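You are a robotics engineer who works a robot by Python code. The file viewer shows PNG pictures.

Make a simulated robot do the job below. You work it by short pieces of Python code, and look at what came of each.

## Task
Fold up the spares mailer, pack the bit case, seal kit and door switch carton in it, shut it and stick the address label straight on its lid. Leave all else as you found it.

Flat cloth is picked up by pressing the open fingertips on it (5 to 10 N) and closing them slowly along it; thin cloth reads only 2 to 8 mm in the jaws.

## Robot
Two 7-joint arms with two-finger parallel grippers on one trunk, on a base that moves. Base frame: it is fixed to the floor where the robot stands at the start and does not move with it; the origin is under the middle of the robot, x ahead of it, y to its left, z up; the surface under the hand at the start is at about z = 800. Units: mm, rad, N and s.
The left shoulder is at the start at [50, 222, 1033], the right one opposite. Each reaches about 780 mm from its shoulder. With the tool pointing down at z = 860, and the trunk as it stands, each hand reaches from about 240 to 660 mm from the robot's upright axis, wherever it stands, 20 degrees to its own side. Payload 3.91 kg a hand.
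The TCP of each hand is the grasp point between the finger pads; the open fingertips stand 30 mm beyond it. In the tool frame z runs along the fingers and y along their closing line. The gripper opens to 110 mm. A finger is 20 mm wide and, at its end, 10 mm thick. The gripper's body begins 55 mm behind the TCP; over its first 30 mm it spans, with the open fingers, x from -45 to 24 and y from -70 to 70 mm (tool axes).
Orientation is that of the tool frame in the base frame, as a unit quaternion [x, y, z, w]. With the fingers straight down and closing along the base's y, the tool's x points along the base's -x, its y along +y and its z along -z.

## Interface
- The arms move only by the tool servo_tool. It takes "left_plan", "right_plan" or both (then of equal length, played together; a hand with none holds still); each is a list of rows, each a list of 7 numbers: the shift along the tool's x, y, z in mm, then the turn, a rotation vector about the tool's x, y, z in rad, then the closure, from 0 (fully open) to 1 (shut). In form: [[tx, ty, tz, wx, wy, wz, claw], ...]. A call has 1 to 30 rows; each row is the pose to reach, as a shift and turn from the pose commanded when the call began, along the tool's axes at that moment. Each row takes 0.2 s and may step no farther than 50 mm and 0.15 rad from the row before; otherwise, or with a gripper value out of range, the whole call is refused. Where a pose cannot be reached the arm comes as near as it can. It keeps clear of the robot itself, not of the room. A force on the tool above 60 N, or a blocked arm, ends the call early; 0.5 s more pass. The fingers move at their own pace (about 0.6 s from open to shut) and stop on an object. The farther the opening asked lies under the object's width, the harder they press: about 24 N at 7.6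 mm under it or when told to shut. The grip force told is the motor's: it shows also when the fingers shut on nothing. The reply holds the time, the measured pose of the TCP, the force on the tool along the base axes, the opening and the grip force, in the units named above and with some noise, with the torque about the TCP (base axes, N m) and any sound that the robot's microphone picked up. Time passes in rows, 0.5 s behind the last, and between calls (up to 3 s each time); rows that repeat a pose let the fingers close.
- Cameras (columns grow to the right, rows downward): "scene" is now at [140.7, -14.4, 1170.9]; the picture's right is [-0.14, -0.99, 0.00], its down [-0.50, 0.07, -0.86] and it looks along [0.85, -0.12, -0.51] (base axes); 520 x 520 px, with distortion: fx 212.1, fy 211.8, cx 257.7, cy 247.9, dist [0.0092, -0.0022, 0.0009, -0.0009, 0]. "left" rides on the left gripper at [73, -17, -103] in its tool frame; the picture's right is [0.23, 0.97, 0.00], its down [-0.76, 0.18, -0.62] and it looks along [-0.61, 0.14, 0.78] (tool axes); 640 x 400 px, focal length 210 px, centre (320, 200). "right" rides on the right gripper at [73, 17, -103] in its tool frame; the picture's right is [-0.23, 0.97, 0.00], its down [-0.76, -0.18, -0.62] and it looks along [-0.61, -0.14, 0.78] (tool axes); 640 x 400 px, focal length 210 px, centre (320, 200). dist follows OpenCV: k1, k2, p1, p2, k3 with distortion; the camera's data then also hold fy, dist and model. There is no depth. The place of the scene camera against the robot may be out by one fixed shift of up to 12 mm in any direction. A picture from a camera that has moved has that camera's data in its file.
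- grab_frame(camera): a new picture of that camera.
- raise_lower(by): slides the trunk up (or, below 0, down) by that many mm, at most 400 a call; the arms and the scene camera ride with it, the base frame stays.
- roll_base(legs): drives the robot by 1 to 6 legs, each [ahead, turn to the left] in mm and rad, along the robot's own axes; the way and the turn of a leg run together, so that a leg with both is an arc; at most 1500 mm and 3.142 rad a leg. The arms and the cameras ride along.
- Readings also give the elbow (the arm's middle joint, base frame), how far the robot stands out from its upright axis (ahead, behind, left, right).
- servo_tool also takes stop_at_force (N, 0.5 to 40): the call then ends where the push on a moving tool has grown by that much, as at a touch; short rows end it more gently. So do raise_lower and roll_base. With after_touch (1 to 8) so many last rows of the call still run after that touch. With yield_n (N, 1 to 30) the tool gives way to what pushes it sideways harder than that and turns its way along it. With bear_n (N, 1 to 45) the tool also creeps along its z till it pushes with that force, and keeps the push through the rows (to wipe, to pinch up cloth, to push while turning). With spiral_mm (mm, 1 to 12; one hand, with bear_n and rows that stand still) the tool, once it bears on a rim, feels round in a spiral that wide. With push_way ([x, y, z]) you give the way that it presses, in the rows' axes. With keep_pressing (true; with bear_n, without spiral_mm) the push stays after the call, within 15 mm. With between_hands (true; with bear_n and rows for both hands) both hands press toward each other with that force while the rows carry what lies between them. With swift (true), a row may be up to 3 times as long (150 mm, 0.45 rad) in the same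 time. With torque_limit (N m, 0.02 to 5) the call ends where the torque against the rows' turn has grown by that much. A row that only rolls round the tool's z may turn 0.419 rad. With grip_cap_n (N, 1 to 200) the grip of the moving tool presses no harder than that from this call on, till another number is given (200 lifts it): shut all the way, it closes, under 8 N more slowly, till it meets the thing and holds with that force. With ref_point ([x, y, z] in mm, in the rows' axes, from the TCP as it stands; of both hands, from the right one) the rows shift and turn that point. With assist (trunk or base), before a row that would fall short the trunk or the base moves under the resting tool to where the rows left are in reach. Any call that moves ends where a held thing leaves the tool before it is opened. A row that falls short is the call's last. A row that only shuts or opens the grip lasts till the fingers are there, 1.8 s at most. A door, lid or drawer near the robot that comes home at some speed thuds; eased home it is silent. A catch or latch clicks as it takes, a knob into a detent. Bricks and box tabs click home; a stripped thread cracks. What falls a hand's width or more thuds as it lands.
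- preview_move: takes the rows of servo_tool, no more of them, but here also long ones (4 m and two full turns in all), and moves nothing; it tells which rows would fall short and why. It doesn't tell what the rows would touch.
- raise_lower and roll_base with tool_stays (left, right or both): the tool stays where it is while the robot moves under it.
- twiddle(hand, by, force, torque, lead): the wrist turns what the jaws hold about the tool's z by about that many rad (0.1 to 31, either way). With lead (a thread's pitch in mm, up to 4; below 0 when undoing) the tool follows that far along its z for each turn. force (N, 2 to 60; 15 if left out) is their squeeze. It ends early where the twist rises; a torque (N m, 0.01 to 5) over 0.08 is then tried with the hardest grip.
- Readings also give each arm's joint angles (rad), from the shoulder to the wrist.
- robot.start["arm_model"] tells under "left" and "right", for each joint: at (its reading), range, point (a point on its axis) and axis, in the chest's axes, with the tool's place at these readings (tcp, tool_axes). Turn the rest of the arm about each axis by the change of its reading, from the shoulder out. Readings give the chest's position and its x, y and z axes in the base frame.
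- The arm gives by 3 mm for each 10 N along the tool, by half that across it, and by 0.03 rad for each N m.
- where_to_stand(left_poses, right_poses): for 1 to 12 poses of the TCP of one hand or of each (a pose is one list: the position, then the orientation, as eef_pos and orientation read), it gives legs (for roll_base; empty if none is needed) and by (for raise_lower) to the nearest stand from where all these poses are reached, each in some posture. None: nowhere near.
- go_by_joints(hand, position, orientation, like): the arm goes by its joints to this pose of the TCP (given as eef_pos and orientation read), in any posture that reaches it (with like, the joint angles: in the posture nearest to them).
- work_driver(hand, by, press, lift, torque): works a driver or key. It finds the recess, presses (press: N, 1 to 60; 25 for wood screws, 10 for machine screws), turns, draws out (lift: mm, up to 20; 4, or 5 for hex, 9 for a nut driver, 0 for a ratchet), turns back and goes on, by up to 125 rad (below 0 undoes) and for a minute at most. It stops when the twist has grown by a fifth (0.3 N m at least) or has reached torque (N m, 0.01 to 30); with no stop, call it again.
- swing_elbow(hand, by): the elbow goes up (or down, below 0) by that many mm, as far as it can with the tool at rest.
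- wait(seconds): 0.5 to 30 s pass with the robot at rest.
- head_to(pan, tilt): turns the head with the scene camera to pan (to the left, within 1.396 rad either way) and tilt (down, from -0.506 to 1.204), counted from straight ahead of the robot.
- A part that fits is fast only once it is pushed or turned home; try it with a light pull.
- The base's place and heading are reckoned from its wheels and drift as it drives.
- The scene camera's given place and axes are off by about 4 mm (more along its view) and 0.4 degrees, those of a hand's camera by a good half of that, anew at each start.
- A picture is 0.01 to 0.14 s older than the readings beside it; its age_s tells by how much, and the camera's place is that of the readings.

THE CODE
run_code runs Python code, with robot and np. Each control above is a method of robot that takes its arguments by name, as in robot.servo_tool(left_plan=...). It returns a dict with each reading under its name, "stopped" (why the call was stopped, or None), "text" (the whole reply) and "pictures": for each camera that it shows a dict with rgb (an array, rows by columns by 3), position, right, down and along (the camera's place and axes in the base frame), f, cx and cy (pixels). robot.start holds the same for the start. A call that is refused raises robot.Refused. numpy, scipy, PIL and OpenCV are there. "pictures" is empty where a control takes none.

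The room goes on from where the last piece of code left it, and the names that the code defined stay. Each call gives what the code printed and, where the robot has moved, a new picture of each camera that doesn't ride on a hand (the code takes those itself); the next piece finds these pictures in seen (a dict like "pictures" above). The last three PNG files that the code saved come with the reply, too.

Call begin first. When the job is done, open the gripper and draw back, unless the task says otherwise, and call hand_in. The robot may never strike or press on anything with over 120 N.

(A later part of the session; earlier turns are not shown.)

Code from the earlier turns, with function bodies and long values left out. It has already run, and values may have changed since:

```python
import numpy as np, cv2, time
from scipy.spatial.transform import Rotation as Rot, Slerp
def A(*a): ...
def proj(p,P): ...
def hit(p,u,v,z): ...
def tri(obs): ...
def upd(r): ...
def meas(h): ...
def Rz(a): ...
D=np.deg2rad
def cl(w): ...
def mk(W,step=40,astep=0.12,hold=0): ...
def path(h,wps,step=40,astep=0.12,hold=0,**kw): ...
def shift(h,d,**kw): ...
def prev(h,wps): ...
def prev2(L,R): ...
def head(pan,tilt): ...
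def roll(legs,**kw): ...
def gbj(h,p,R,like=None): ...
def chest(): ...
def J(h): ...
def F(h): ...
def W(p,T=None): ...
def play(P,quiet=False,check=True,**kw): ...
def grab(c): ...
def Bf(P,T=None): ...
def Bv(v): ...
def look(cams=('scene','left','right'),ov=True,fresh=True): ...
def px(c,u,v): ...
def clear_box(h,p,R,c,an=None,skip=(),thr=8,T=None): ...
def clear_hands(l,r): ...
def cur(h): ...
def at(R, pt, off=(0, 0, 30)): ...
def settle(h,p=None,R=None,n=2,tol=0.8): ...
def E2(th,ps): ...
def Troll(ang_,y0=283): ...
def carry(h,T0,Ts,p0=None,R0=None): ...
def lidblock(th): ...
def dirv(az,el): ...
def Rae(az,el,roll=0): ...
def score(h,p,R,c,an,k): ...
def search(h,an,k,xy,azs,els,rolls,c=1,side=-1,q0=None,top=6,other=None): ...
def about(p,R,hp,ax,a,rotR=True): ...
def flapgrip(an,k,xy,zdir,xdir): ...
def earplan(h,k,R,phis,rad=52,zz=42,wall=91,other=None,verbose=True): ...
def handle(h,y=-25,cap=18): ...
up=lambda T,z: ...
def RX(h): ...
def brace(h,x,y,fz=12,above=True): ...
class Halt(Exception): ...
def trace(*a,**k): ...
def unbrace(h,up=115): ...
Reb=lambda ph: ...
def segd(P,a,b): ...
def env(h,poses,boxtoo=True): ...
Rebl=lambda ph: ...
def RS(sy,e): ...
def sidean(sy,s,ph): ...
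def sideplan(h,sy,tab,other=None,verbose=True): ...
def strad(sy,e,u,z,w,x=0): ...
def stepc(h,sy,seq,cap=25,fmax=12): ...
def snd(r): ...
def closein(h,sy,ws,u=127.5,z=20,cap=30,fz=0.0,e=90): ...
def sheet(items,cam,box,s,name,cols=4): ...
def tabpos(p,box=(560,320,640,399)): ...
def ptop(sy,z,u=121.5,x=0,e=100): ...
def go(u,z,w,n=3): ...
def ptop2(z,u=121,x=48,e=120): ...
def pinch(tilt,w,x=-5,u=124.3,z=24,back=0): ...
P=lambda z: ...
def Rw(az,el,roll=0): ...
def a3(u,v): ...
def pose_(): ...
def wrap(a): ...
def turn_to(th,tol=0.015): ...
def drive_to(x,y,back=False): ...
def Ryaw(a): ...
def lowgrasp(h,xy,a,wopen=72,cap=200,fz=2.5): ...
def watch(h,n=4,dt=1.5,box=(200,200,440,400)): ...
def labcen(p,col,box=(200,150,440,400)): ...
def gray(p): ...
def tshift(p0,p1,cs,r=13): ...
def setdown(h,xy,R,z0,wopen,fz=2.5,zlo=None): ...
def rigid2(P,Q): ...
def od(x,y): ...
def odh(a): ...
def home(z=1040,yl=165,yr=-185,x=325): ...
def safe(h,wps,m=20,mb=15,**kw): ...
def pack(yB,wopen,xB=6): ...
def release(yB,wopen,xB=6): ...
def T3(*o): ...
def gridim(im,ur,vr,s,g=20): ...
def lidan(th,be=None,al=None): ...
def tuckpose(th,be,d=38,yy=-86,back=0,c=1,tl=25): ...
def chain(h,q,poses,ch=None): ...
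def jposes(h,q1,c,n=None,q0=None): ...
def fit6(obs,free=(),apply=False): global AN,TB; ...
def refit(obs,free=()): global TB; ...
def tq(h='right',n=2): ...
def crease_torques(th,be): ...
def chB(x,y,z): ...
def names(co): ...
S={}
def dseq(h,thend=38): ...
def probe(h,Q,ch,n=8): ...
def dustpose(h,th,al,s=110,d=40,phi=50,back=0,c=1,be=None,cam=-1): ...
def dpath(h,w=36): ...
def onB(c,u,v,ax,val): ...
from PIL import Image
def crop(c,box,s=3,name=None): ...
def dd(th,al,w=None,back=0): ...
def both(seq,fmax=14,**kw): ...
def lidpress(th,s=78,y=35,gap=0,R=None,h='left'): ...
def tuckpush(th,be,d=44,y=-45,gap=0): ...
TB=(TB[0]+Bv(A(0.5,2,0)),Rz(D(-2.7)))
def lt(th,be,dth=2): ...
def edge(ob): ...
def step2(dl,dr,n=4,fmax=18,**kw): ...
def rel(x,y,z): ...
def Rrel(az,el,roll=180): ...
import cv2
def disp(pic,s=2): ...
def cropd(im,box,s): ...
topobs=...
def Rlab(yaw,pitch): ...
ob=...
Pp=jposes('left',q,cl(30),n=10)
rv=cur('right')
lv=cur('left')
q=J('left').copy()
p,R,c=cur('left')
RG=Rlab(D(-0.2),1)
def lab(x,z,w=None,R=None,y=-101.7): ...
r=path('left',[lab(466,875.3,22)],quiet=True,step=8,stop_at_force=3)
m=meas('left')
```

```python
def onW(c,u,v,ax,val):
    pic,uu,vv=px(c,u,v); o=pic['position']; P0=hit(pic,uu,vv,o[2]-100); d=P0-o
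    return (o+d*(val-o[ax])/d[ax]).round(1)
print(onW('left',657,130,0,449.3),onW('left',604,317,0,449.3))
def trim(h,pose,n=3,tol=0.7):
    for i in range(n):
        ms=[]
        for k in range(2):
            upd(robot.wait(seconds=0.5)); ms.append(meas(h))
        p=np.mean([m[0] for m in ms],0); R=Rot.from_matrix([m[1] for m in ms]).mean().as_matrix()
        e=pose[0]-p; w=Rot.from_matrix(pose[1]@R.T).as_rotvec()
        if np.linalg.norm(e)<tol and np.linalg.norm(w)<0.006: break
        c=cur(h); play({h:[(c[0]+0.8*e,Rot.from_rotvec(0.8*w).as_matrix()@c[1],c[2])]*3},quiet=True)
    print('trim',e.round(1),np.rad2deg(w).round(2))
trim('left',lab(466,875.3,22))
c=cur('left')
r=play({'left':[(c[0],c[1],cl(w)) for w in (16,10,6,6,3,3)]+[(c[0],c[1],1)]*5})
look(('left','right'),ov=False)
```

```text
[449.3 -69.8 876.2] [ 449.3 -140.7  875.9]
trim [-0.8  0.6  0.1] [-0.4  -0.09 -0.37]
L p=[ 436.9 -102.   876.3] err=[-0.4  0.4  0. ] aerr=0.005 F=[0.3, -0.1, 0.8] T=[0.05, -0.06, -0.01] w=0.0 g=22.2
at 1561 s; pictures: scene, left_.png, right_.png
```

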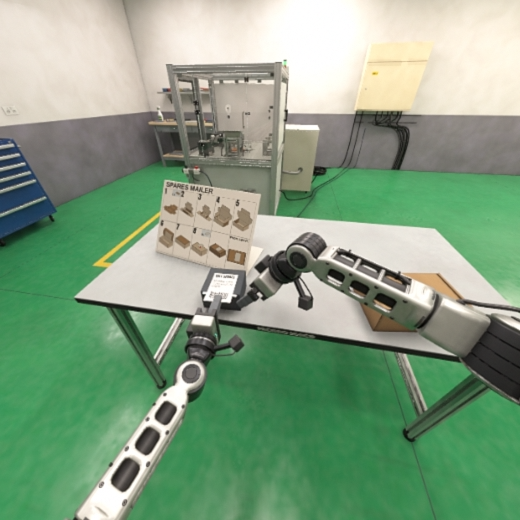

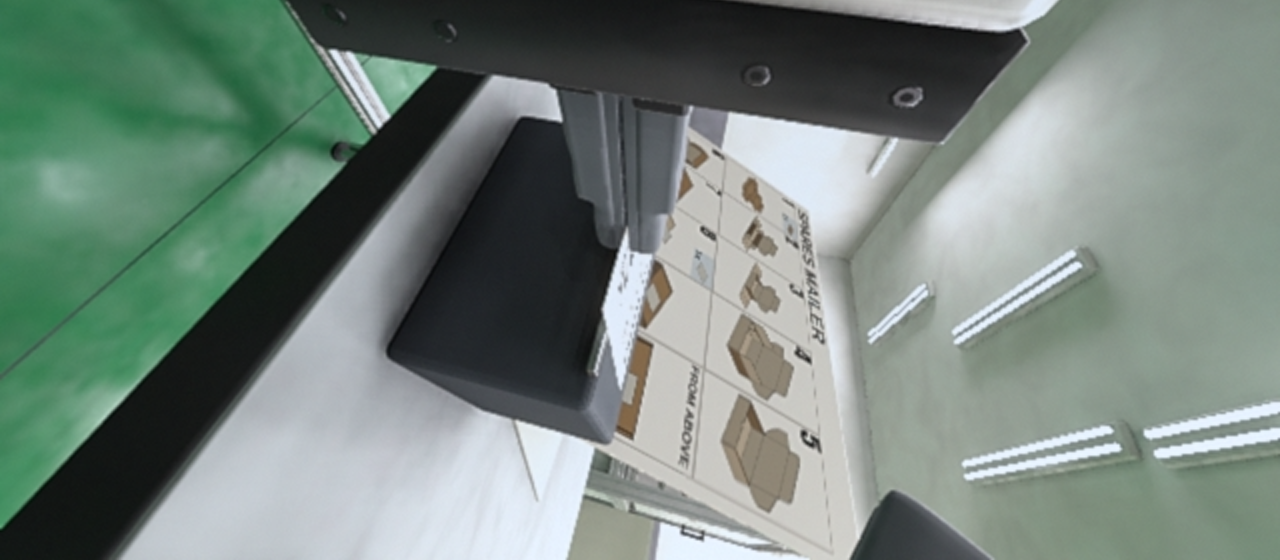

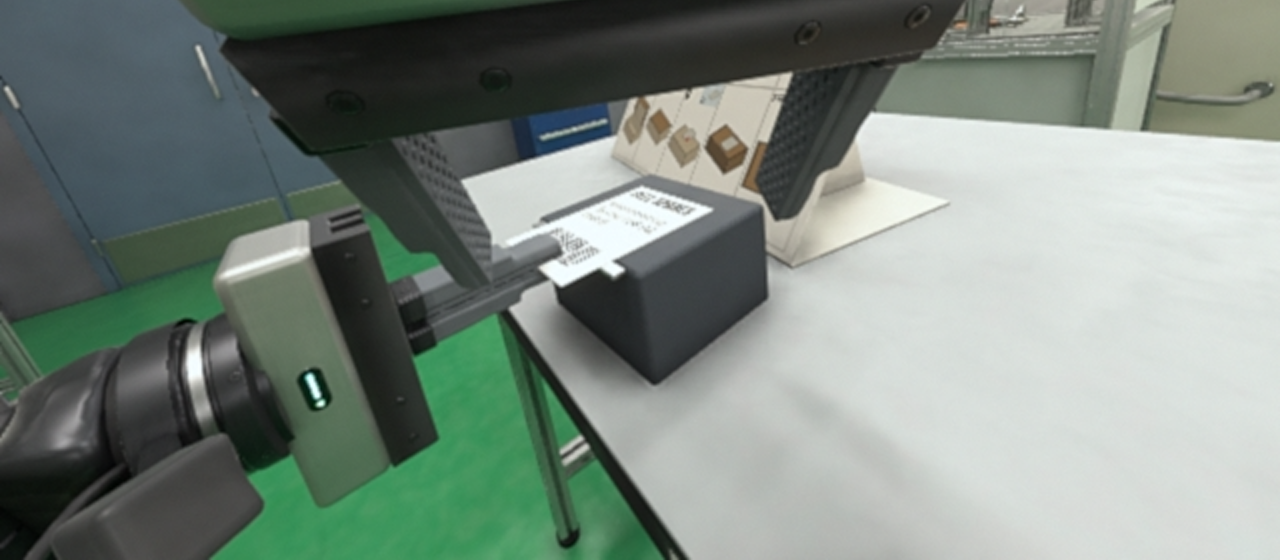

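```python
MP=meas('left')
def nudge(h,d,n=4,**kw):
    c=cur(h); r=play({h:[(c[0]+A(d)*k/n,c[1],c[2]) for k in range(1,n+1)]+[(c[0]+A(d),c[1],c[2])]*3},quiet=True,**kw)
    m=meas(h); print((m[0]+m[1][:,2]*30).round(1),F(h).round(1),S[h+'_width'],r['stopped'],snd(r)); return r
for d in ((-1,0,2),(-1,0,2),(-1,0,3)):
    r=nudge('left',d)
    if np.linalg.norm(F('left'))>5: break
look(('left','right'),ov=False)
```

```text
[ 466.1 -101.3  876.1] [-0.2  0.2  0.3] 0.0 None []
[ 464.4 -101.5  879.9] [0.3 0.3 0.4] 0.0 None []
[ 463.2 -101.8  881.3] [-0.7  0.2 -0.3] 0.0 None []
at 1566 s; pictures: scene, left_.png, right_.png
```

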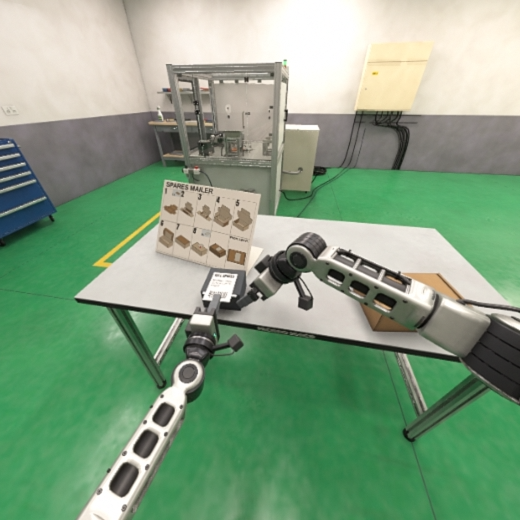

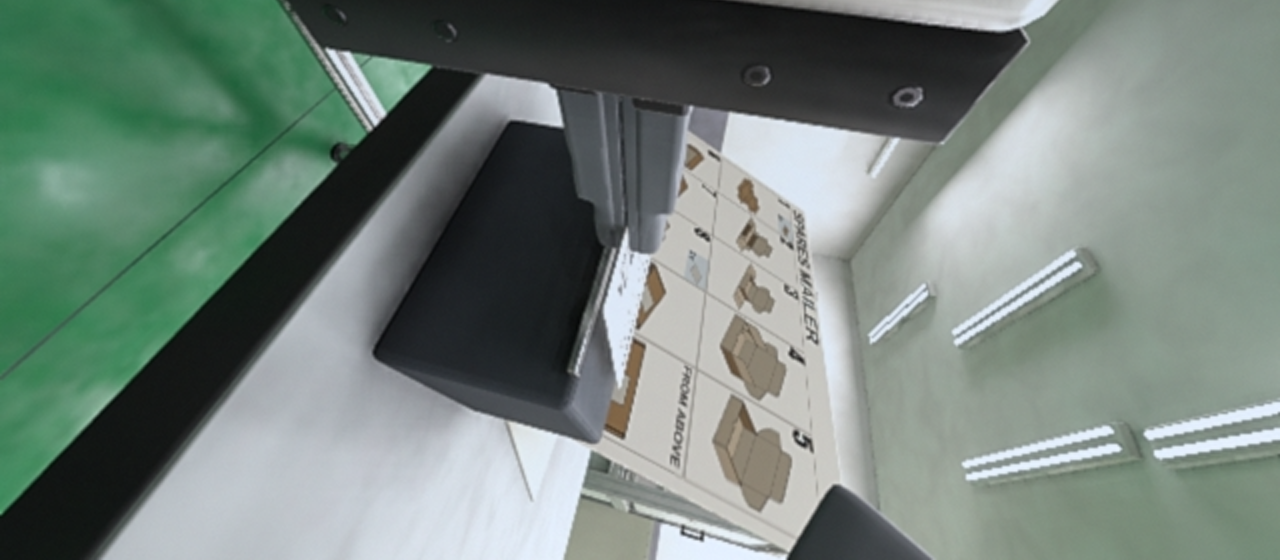

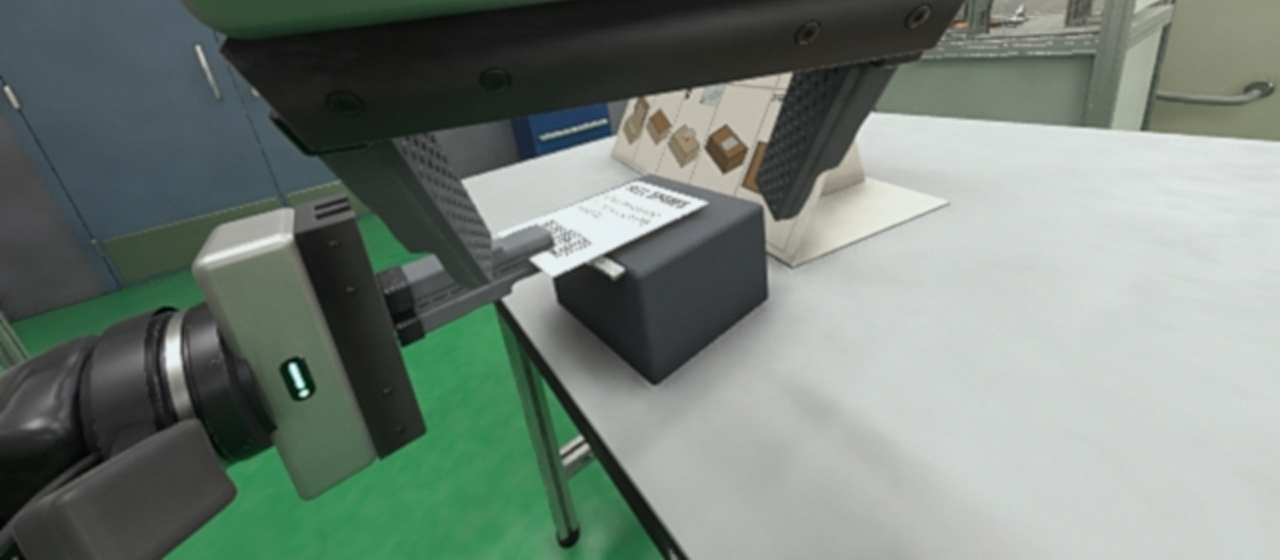

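```python
shift('right',A(0,-25,40),quiet=True)
r=path('left',[lab(445,915)],step=10,quiet=True); print(r['stopped'],snd(r))
r=path('left',[lab(425,935)],step=10,quiet=True); upd(robot.wait(seconds=1))
look(('left','right'),ov=False)
```

```text
None []
at 1570 s; pictures: scene, left_.png, right_.png
```

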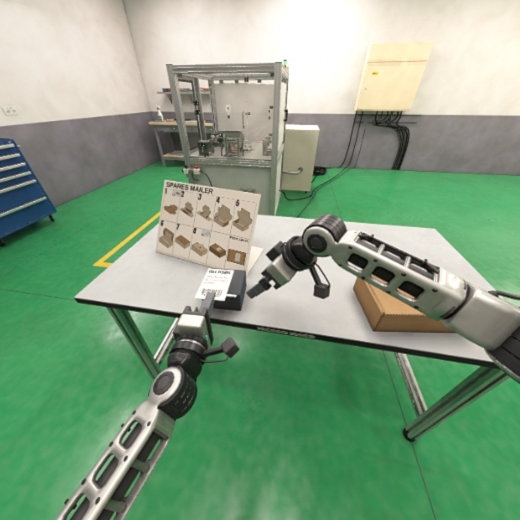

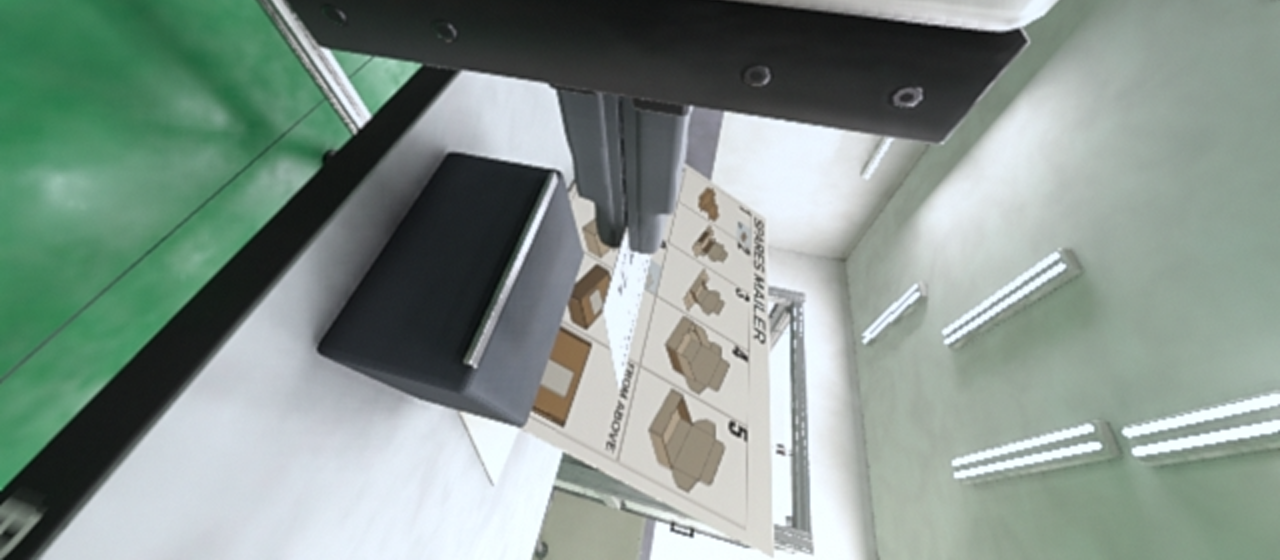

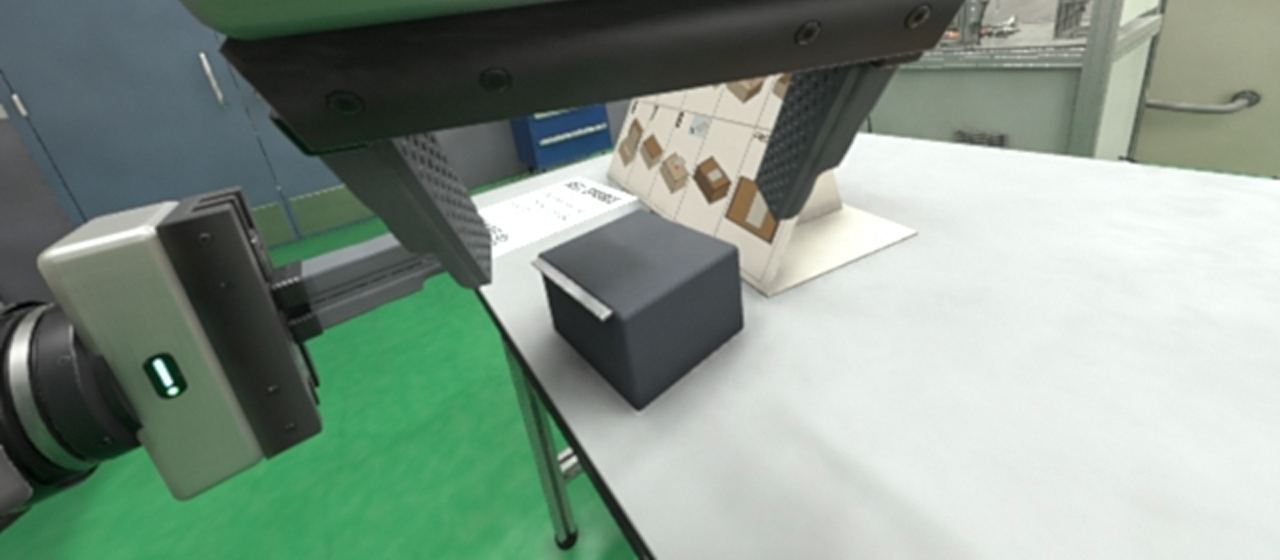

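```python
r=path('right',[(A(370,-330,1060),Rw(35,65,180),cl(60)),(rel(390,-190,1090),Rrel(15,72),cl(40))],quiet=True)
r=path('left',[lab(425,1000,R=Rlab(0,15))],step=20,quiet=True); print(r['stopped'],J('left').round(2),S['stands out'])
tgt=W(A(-575,-150,0)); print(tgt)
drive_to(tgt[0],tgt[1]); turn_to(D(4.8)); print(pose_())
head(0.15,0.62)
look(('scene','left','right'),ov=True)
```

```text
None [-0.03  0.39 -0.43  2.26  2.7   0.99 -0.82] [491.0, 293.0, 395.0, 522.0]
[ -20.2  -865.27  800.4 ]
 None [-69.8, -263.1, -1.437]
 None [-74.1, -263.1, -1.489]
 None [-22.3, -837.5, -1.502]
 None [-25.7, -843.0, 0.097]
[ -25.7   -843.       0.097]
at 1588 s; pictures: scene, scene_.png, left_.png, right_.png
```

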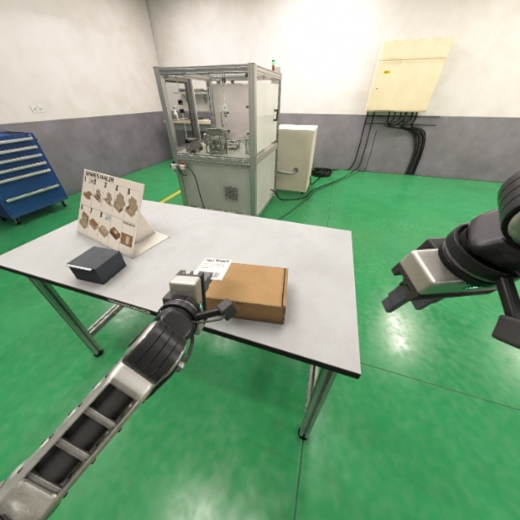

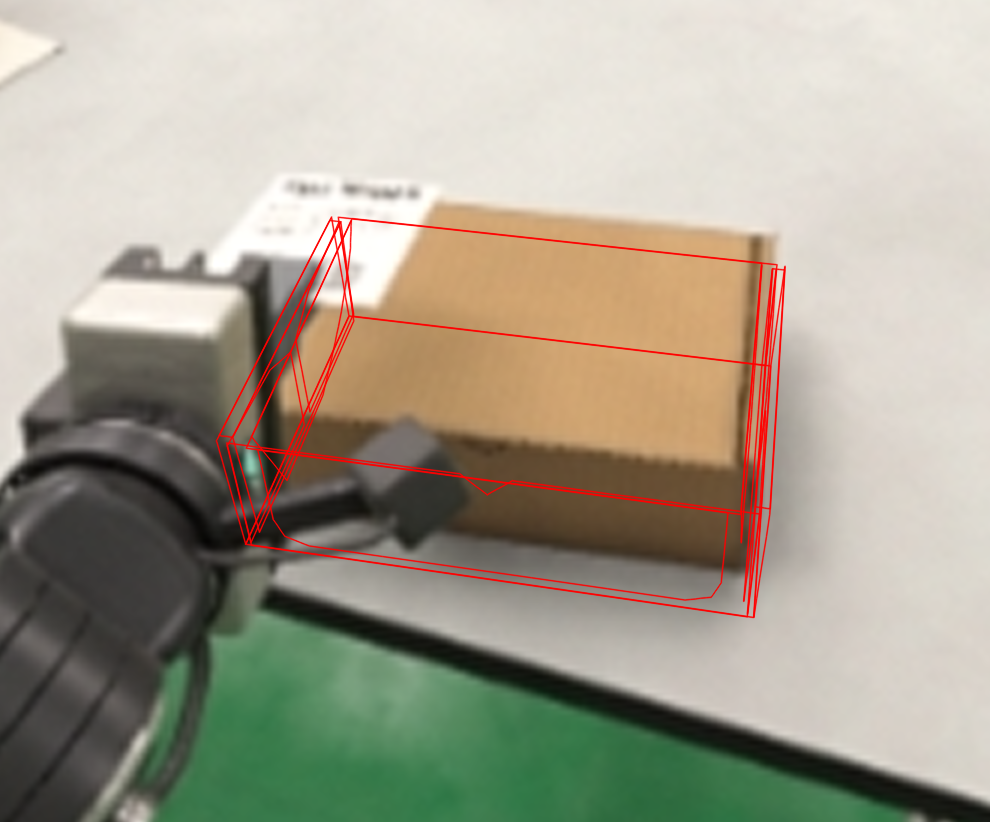

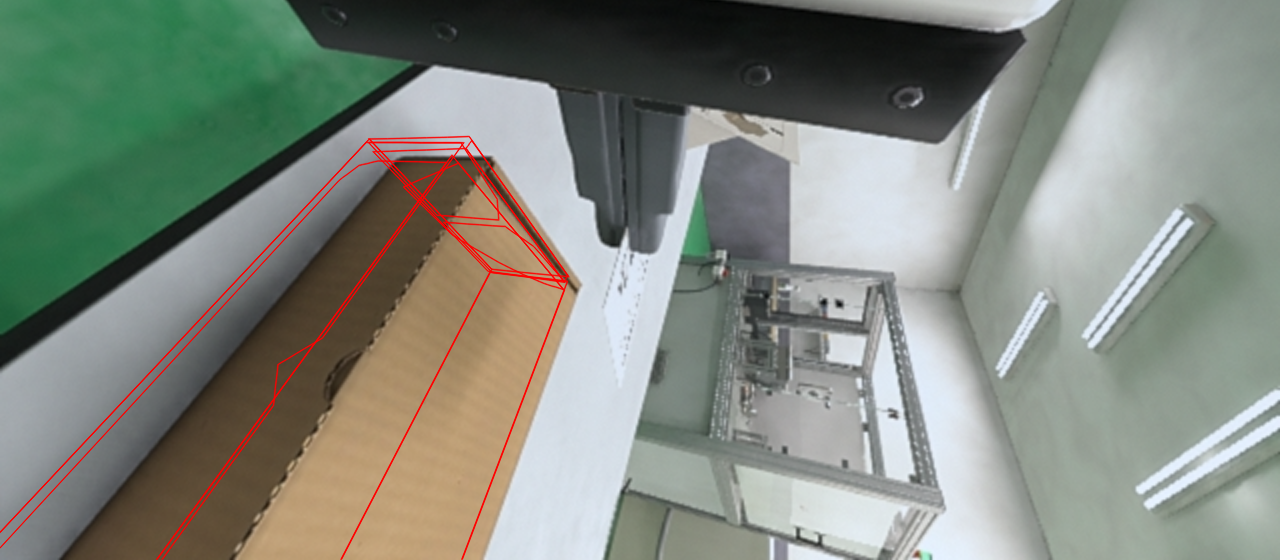

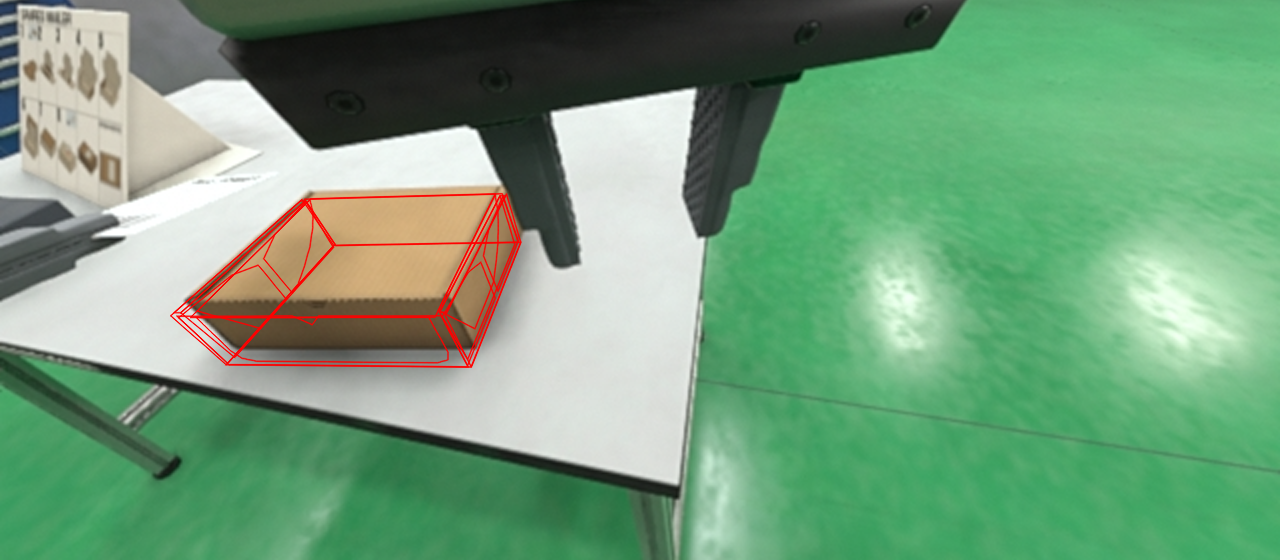

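```python
obs=[('right',236,346,'B',(-81.5,127,0)),('right',474,348,'B',(-81.5,-127,0)),('right',184,299,'B',(-81.5,128,79)),('right',453,298,'B',(-81.5,-128,79)),('right',308,192,'B',(81.5,128,79)),
('left',396,158,'B',(-81.5,127,0)),('left',492,157,'B',(-81.5,128,79)),('left',581,288,'B',(81.5,128,79)),('scene',745,572,'B',(-81.5,-127,0)),('scene',777,235,'B',(81.5,-128,79)),('scene',756,465,'B',(-81.5,-128,79))]
refit(obs,())
# label corners in the tool frame, from the pinch
LC=np.array([[563.3,-63.3,875.6],[562.8,-140.2,875.6],[449.2,-139.8,875.6],[449.3,-63.2,875.6]])
LT=(LC-MP[0])@MP[1]; LT[:,1]=0; print(LT.round(1))
def yawB(): return np.arctan2(TB[1][1,0],TB[1][0,0])
LO=dict(dx=0,dy=0,dyaw=0)
def labpose(h,pitch=10,c=1,back=0):
    # far edge of the label h mm above the lid at its place
    R=Rlab(yawB()+D(LO['dyaw']),pitch); far=(LT[0]+LT[1])/2
    return (W(A(56+LO['dx'],-20+LO['dy'],79+h))-R@far-R[:,2]*back,R,c)
p=labpose(0); print(Bf(p[0]),clear_box('left',*p,thr=30),Bf(chest()[0]))
Rv4=Rae(75,72,180)
wr=[(at(Rv4,A(0,-75,165)),Rv4,0)]
print(prev2([labpose(40)],wr),clear_hands(labpose(40),wr[0]),prev('left',[labpose(40),labpose(0),labpose(0,back=40)]))
```

```text
d [23.4  8.8 -2.9] yaw 0.0 pitch 0.1 {} res [2.2 2.6 3.3 3.8 6.  3.4 2.7 5.9 3.4 0.9 4.2]
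[ 563.6 -658.9  800.4] 4.82
[[-39.5   0.  126.2]
 [ 37.4   0.  126.1]
 [ 37.7   0.   12.5]
 [-38.9   0.   12.2]]
[-68.227 -21.007 100.905] {'front:tip+': 18.3, 'front:tip-': 27.0, 'front:fin+': 8.5, 'front:fin-': 24.5, 'lid:tip+': 10.6, 'lid:tip-': 20.4, 'lid:fin+': 10.2, 'lid:fin-': 25.8, 'tuck:tip+': 20.4, 'tuck:tip-': 29.8, 'tuck:fin+': 12.4, 'tuck:fin-': 28.4} [-602.296 -128.576  419.7  ]
every row is in reach (21.8, 'fin-/tip+') every row is in reach
at 1588 s; pictures: scene
```

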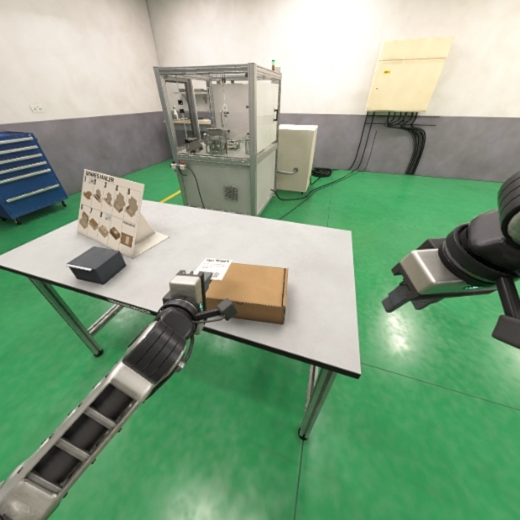

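```python
roll([[40,0]])
Rv4=Rae(45,72,180)
wl=[labpose(70,12),labpose(25)]; wr=[(at(Rv4,A(-50,-130,260)),Rv4,0),(at(Rv4,A(-20,-32,200)),Rv4,0)]
print(prev2(wl,wr),[clear_hands(a,b) for a,b in zip(wl,wr)],clear_hands(cur('left'),wr[0]))
r=path('left',wl,step=20,quiet=True); print(r['stopped'])
r=path('right',wr,quiet=True); print(r['stopped'])
trim('left',labpose(25)); print(J('left').round(2),J('right').round(2))
look(('scene','left','right'),ov=False)
```

```text
None [16.5, -834.7, 0.103]
every row is in reach [(37.0, 'body/tip+'), (31.1, 'body/fin+')] (75.4, 'cam/fin+')
None
None
trim [0.3 0.9 0.6] [ 0.05 -0.11  0.1 ]
[-0.    0.15 -0.55  1.84  2.26  0.66 -0.56] [ 1.35 -0.02 -1.24  1.12  1.13 -1.47  0.29]
at 1599 s; pictures: scene, scene_.png, left_.png, right_.png
```

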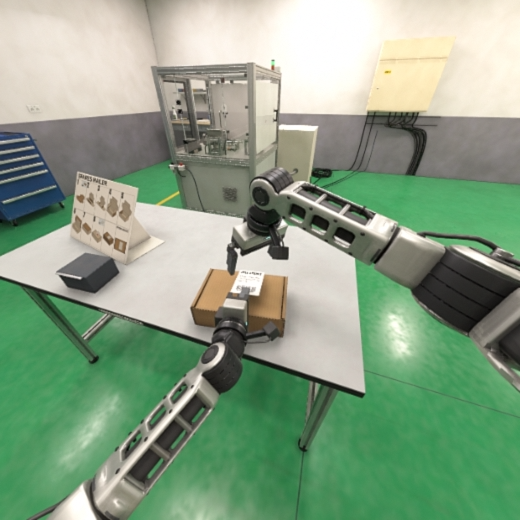

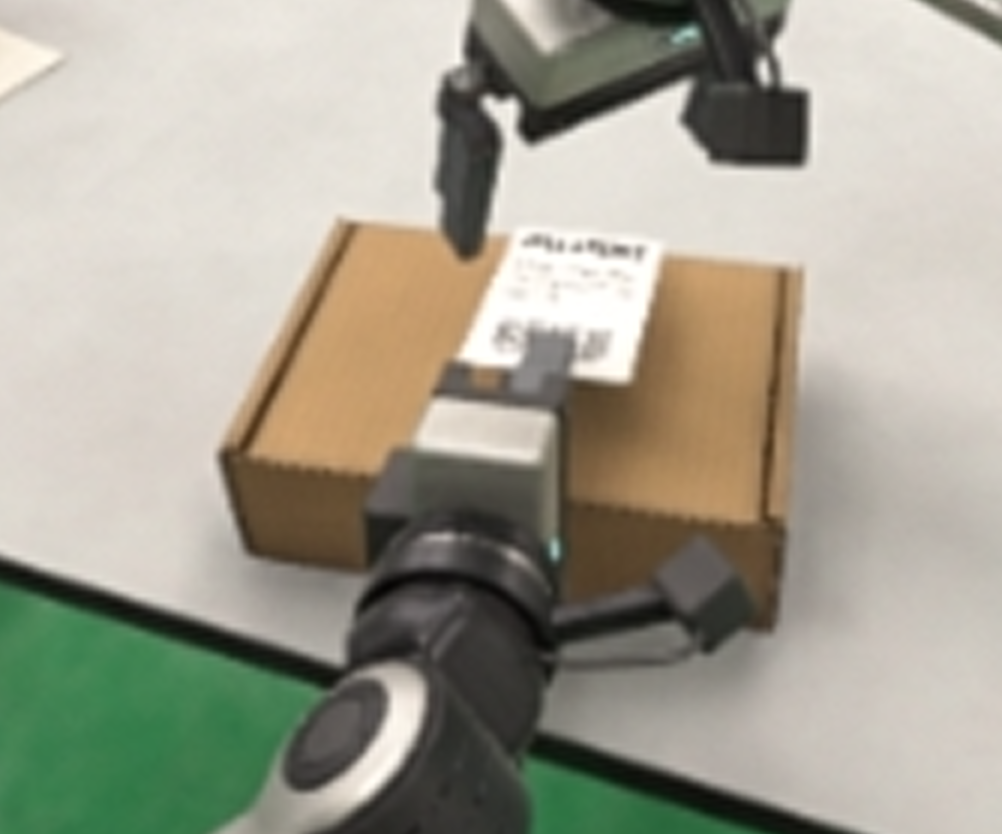

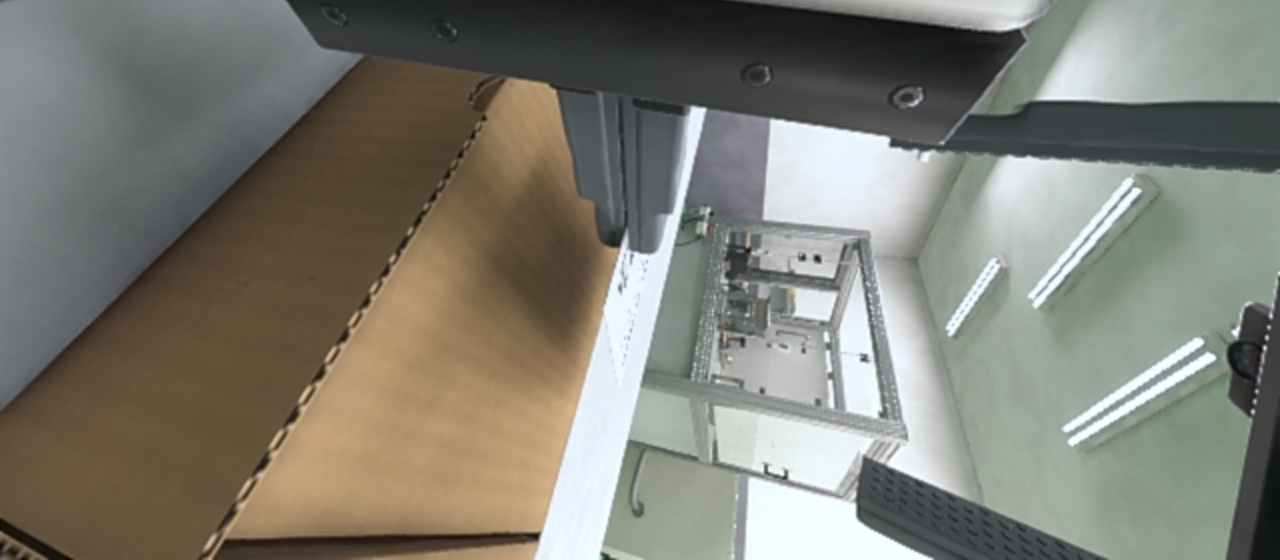

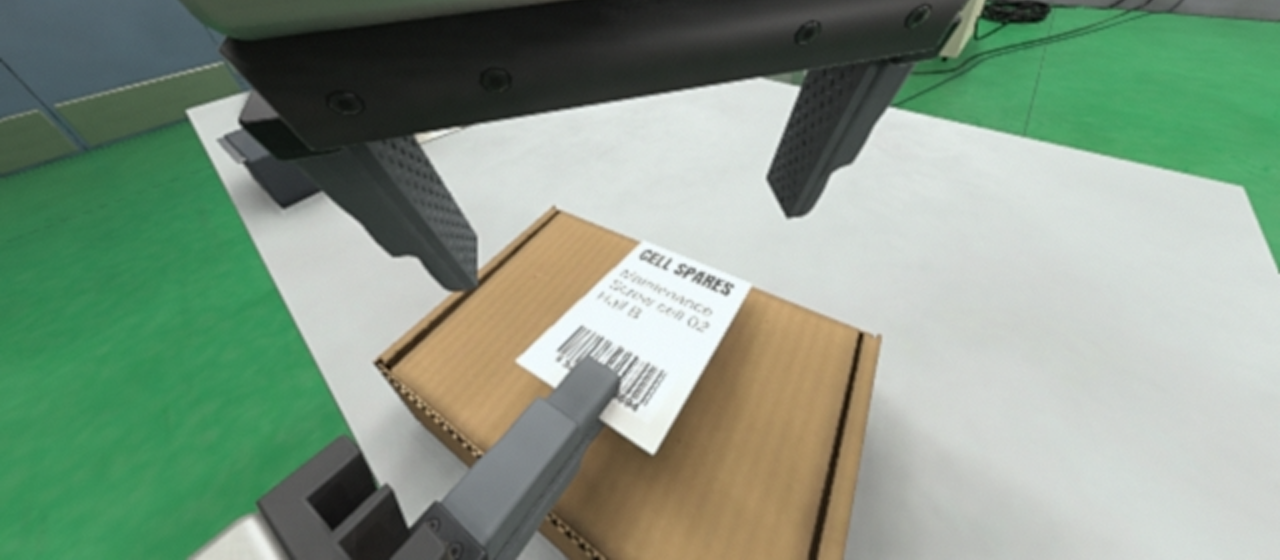

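```python
from scipy import ndimage as ndi
def avgpic(c,n=4):
    ps=[grab(c) for i in range(n)]; p=dict(ps[-1]); p['rgb']=np.mean([x['rgb'] for x in ps],0).astype(np.uint8)
    for k in ('position','right','down','along'): p[k]=np.mean([x[k] for x in ps],0)
    return p
def sample(pic,P):
    sh=P.shape[:-1]; Pf=P.reshape(-1,3); uv=np.asarray(proj(pic,Pf)); 
    if uv.shape[0]==2 and uv.shape[-1]!=2: uv=uv.T
    return np.stack([ndi.map_coordinates(pic['rgb'][...,k].astype(float),[uv[:,1],uv[:,0]],order=3,mode='constant') for k in range(3)],-1).reshape(*sh,3)
def rect(pic,zf,name,xr=(-100,100),yr=(-150,150),s=4,marks=True):
    xs=np.arange(xr[1],xr[0],-1/s); ys=np.arange(yr[1],yr[0],-1/s); X,Y=np.meshgrid(xs,ys,indexing='ij')
    P=np.stack([X,Y,zf(X,Y)],-1)@TB[1].T+TB[0]
    im=np.clip(sample(pic,P),0,255).astype(np.uint8).copy()
    if marks:
        f=lambda x,y:(int(round((yr[1]-y)*s)),int(round((xr[1]-x)*s)))
        for box,col in (((81.5,128.5,-81.5,-128.5),(255,0,0)),((56,18.3,-58,-58.3),(0,0,255))):
            cv2.rectangle(im,f(box[0],box[1]),f(box[2],box[3]),col,1)
    Image.fromarray(im).save(name)
PR_=avgpic('right'); m=meas('left')
def labz(m):
    n=TB[1].T@m[1][:,1]; o=Bf(m[0]); return lambda X,Y: o[2]-((X-o[0])*n[0]+(Y-o[1])*n[1])/n[2]
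rect(PR_,lambda X,Y:79+0*X,'a.png'); rect(PR_,labz(m),'b.png',xr=(-80,80),yr=(-80,40),s=5)
print(np.round([Bf(m[0]+m[1]@c) for c in LT],1))
```

```text
[[ 57.2  18.1 104.8]
 [ 57.  -58.8 104.9]
 [-54.8 -58.9 124.8]
 [-55.   17.7 124.8]]
at 1599 s; pictures: a.png, b.png
```

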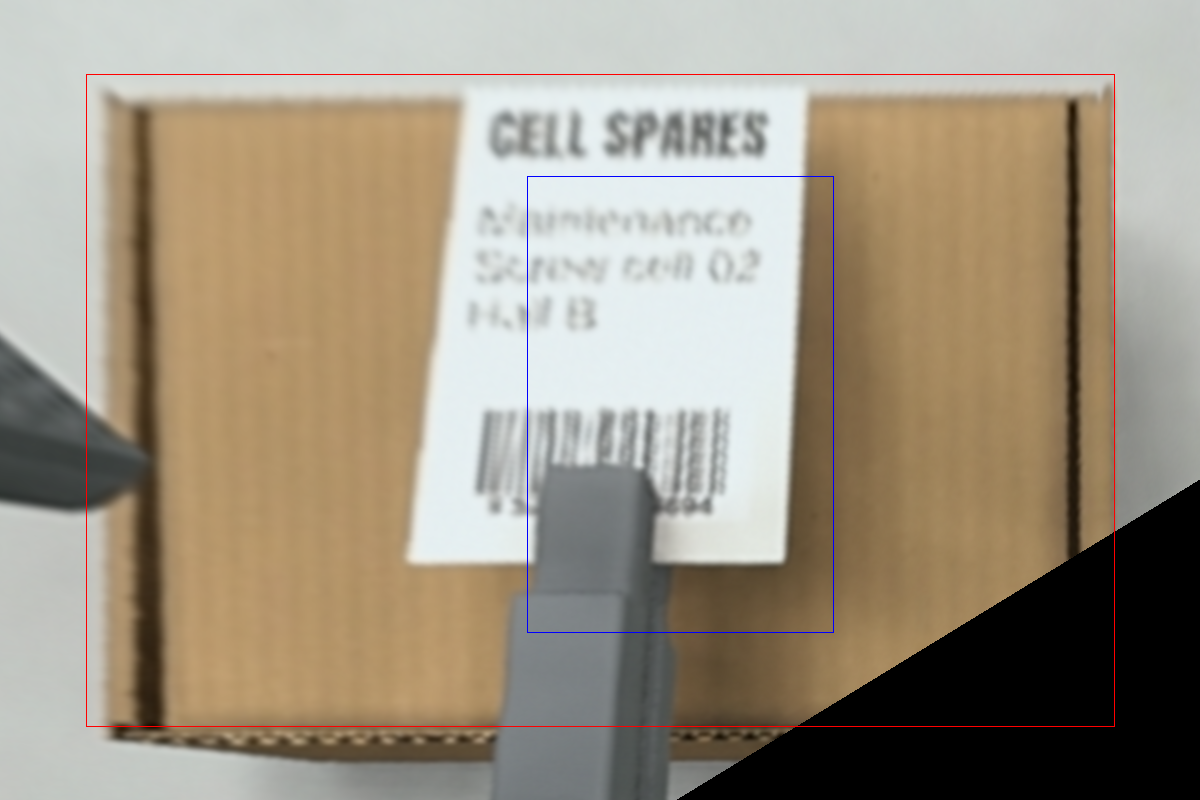

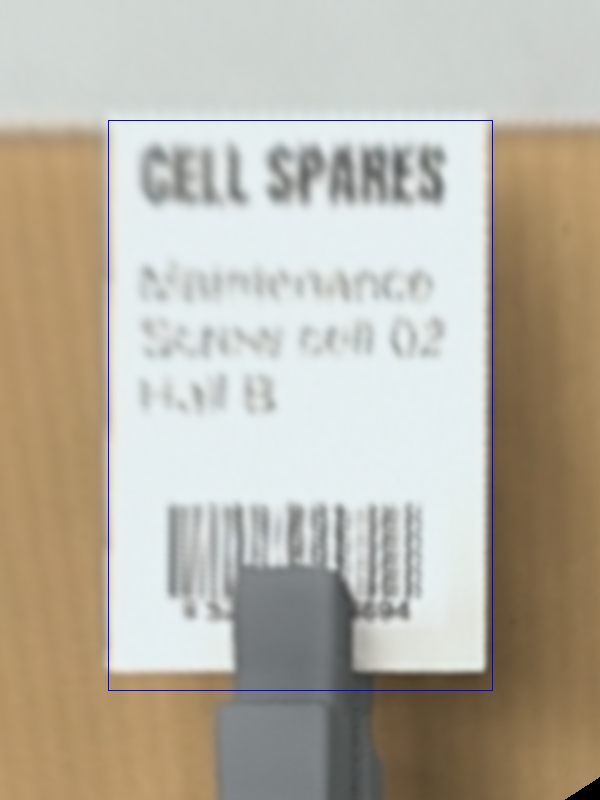

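```python
TB=(TB[0]+Bv(A(-4.3,-1.8,0)),Rz(yawB()+D(0.2)))
LO=dict(dx=-0.5,dy=-0.3,dyaw=0.15)
r=path('left',[labpose(5)],step=6,quiet=True,stop_at_force=3); print(r['stopped'])
trim('left',labpose(5),tol=0.6)
r=shift('right',A(0,0,-12),quiet=True)
PR_=avgpic('right'); m=meas('left')
rect(PR_,lambda X,Y:78+0*X,'a.png'); rect(PR_,labz(m),'b.png',xr=(-80,80),yr=(-80,40),s=5)
print(np.round([Bf(m[0]+m[1]@c) for c in LT],1))
look(('left',),ov=False)
```

```text
None
trim [-1.4  0.1  1.4] [-0.04  0.29  0.28]
[[ 52.9  18.1  84.1]
 [ 53.  -58.8  84.2]
 [-58.9 -59.2 104.1]
 [-59.4  17.4 104. ]]
at 1607 s; pictures: scene, a.png, b.png, left_.png
```

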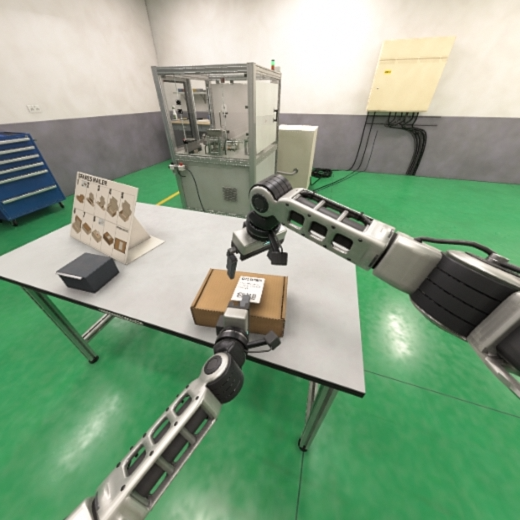

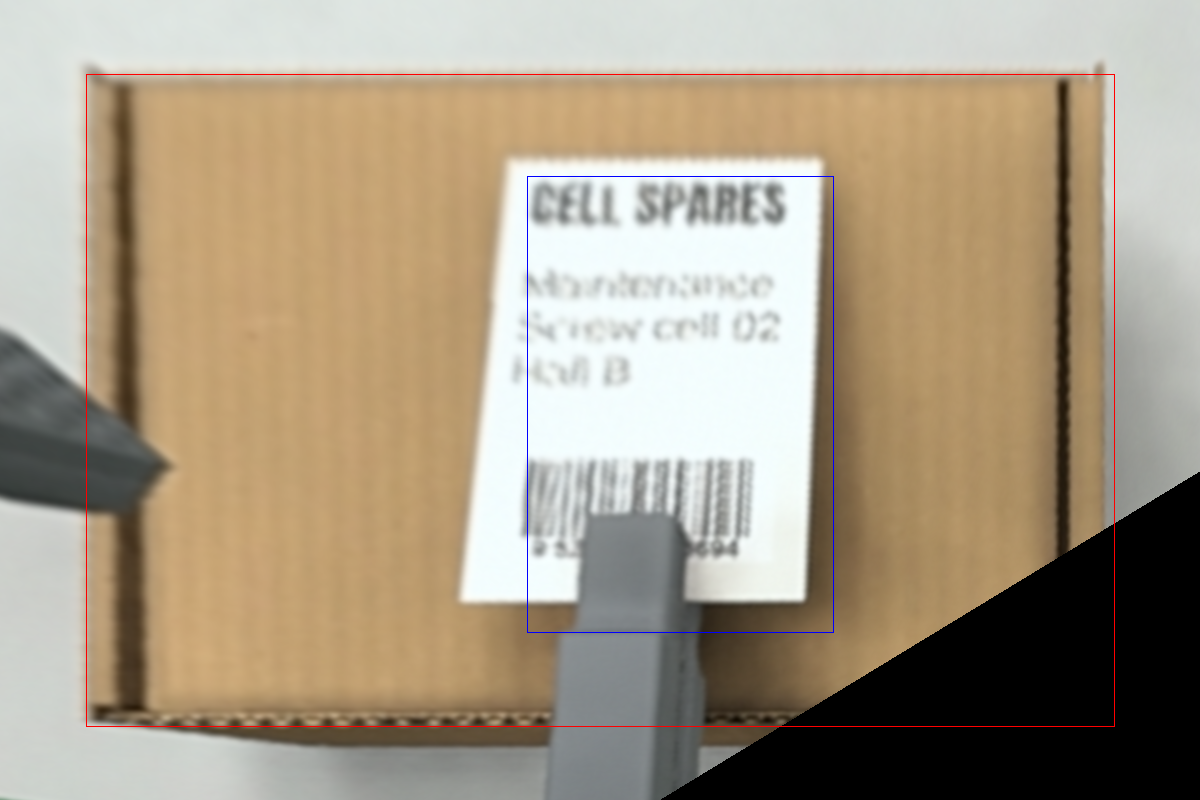

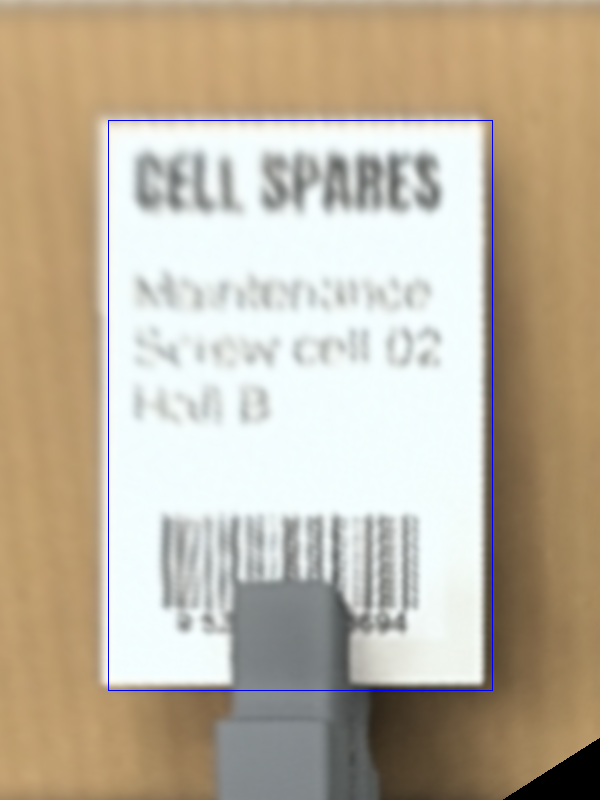

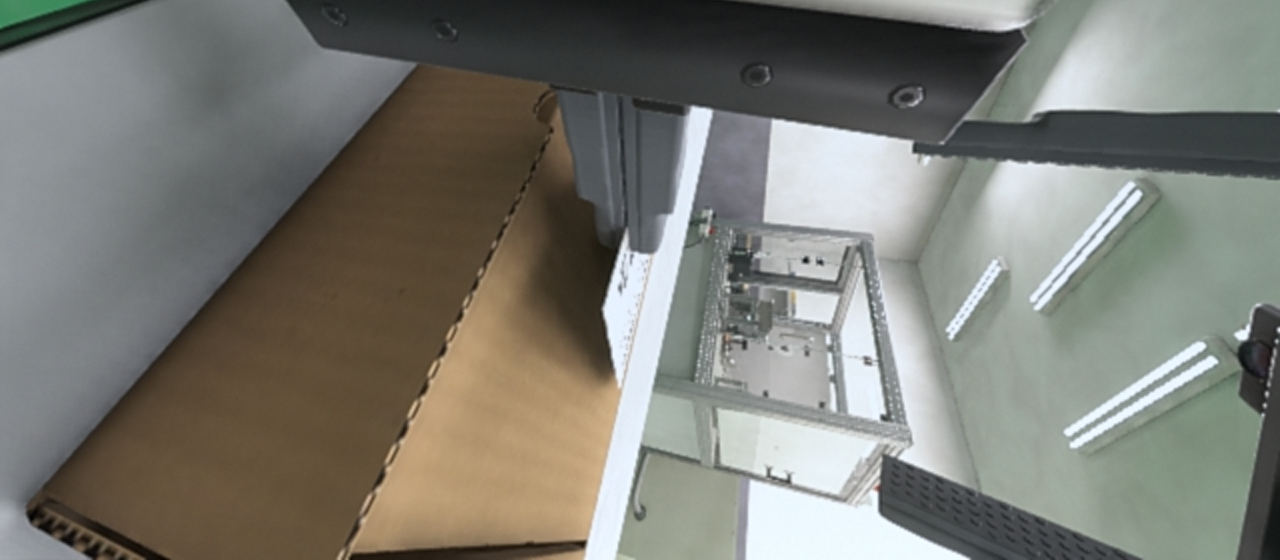

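```python
c=cur('left'); r=play({'left':[(c[0]+A(0,0,-k),c[1],1) for k in (1,2,3,4,5,5,5,5)]},quiet=True,stop_at_force=2.5); print(r['stopped'],F('left'),snd(r))
ms=[]
for i in range(3): upd(robot.wait(seconds=0.5)); ms.append(meas('left'))
print(np.round(np.mean([[Bf(m[0]+m[1]@c) for c in LT] for m in ms],0),1))
RP=Rae(55,68,180)
def dab(x,y,z,R=None):
    R=RP if R is None else R
    cs=[A(a,b,30) for a in (-9,9) for b in (-9,9)]
    lo=[c for c in cs if (R@c)[2]<min((R@k)[2] for k in cs)+0.5]
    lo=min(lo,key=lambda c:(TB[1].T@R@c)[0])
    return (W(A(x,y,z))-R@lo,R,1)
pin=dab(46,-19.5,81)
print(Bf(pin[0]).round(1),clear_hands(cur('left'),pin),clear_box('right',*pin,thr=20))
up=dab(46,-19.5,95)
wr=[(cur('right')[0],cur('right')[1],1),dab(40,-25,140),up]
print(prev('right',wr+[pin]),min(clear_hands(cur('left'),x)[0] for x in mk({'right':wr},step=15,astep=0.1)['right']))
```

```text
None [ 1.3  0.5 -0.5] []
[[ 55.4  19.6  78.8]
 [ 55.5 -57.3  78.8]
 [-56.3 -57.7  98.5]
 [-56.8  18.9  98.6]]
[ 51.7 -27.  112.2] (48.3, 'fin-/body') {'back:tip+': 16.8, 'back:tip-': 10.4, 'lid:tip+': 1.5, 'lid:tip-': 1.0}
right hand would fall short: row 3, 4 (row 3: joint 2 at its end (1 is at the shoulder); short by 9.0 mm and 0.0 rad; the last pose is in reach with the trunk moved by -50.0 mm; with assist the robot looks for a place from which the rows are in reach) 60.1
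at 1610 s; pictures: scene
```

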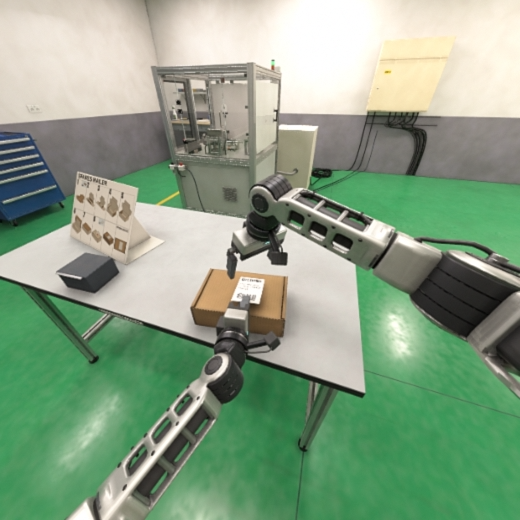

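```python
for az,el in ((55,58),(55,50),(65,50),(45,55),(50,45)):
    RP=Rae(az,el,180); pin=dab(46,-19.5,81)
    wr=[(cur('right')[0],cur('right')[1],1),dab(35,-30,150),dab(46,-19.5,95),pin,dab(46,-19.5,74)]
    print(az,el,prev('right',wr)[:70],min(clear_hands(cur('left'),x) for x in mk({'right':wr},step=15,astep=0.1)['right']),{k:v for k,v in clear_box('right',*pin,thr=25).items() if 'tip' not in k},chain('right',J('right'),wr))
```

```text
55 58 every row is in reach (31.5, 'fin-/body') {'lid:fin+': 22.7, 'lid:fin-': 22.1} (np.float64(0.28), array([ 1.154, -0.126, -1.21 ,  0.621,  1.165, -0.921, -0.309]))
55 50 every row is in reach (23.0, 'fin-/body') {'lid:fin+': 20.6, 'lid:fin-': 20.1} (np.float64(0.39), array([ 1.081, -0.009, -1.211,  0.814,  1.144, -0.794, -0.263]))
65 50 every row is in reach (32.0, 'tip-/body') {'lid:fin+': 20.4, 'lid:fin-': 19.8} (np.float64(0.33), array([ 1.104, -0.068, -1.138,  0.64 ,  1.339, -0.853, -0.655]))
45 55 every row is in reach (27.2, 'fin-/body') {'lid:fin+': 22.1, 'lid:fin-': 21.6} (np.float64(0.35), array([ 1.117, -0.051, -1.269,  0.814,  0.992, -0.87 ,  0.06 ]))
50 45 every row is in reach (15.4, 'fin-/body') {'front:cam': 19.7, 'lid:fin+': 19.2, 'lid:fin-': 18.6, 'lid:cam': 23.5, 'tuck:cam': 24.5, 'dustR:cam': 23.6, 'earFR:cam': 22.1, 'sideR:cam': 17.8, 'stripR:cam': 17.8, 'innerR:cam': 17.8} (np.float64(0.39), array([ 1.039,  0.057, -1.249,  0.949,  1.013, -0.69 , -0.045]))
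at 1610 s; pictures: scene
```

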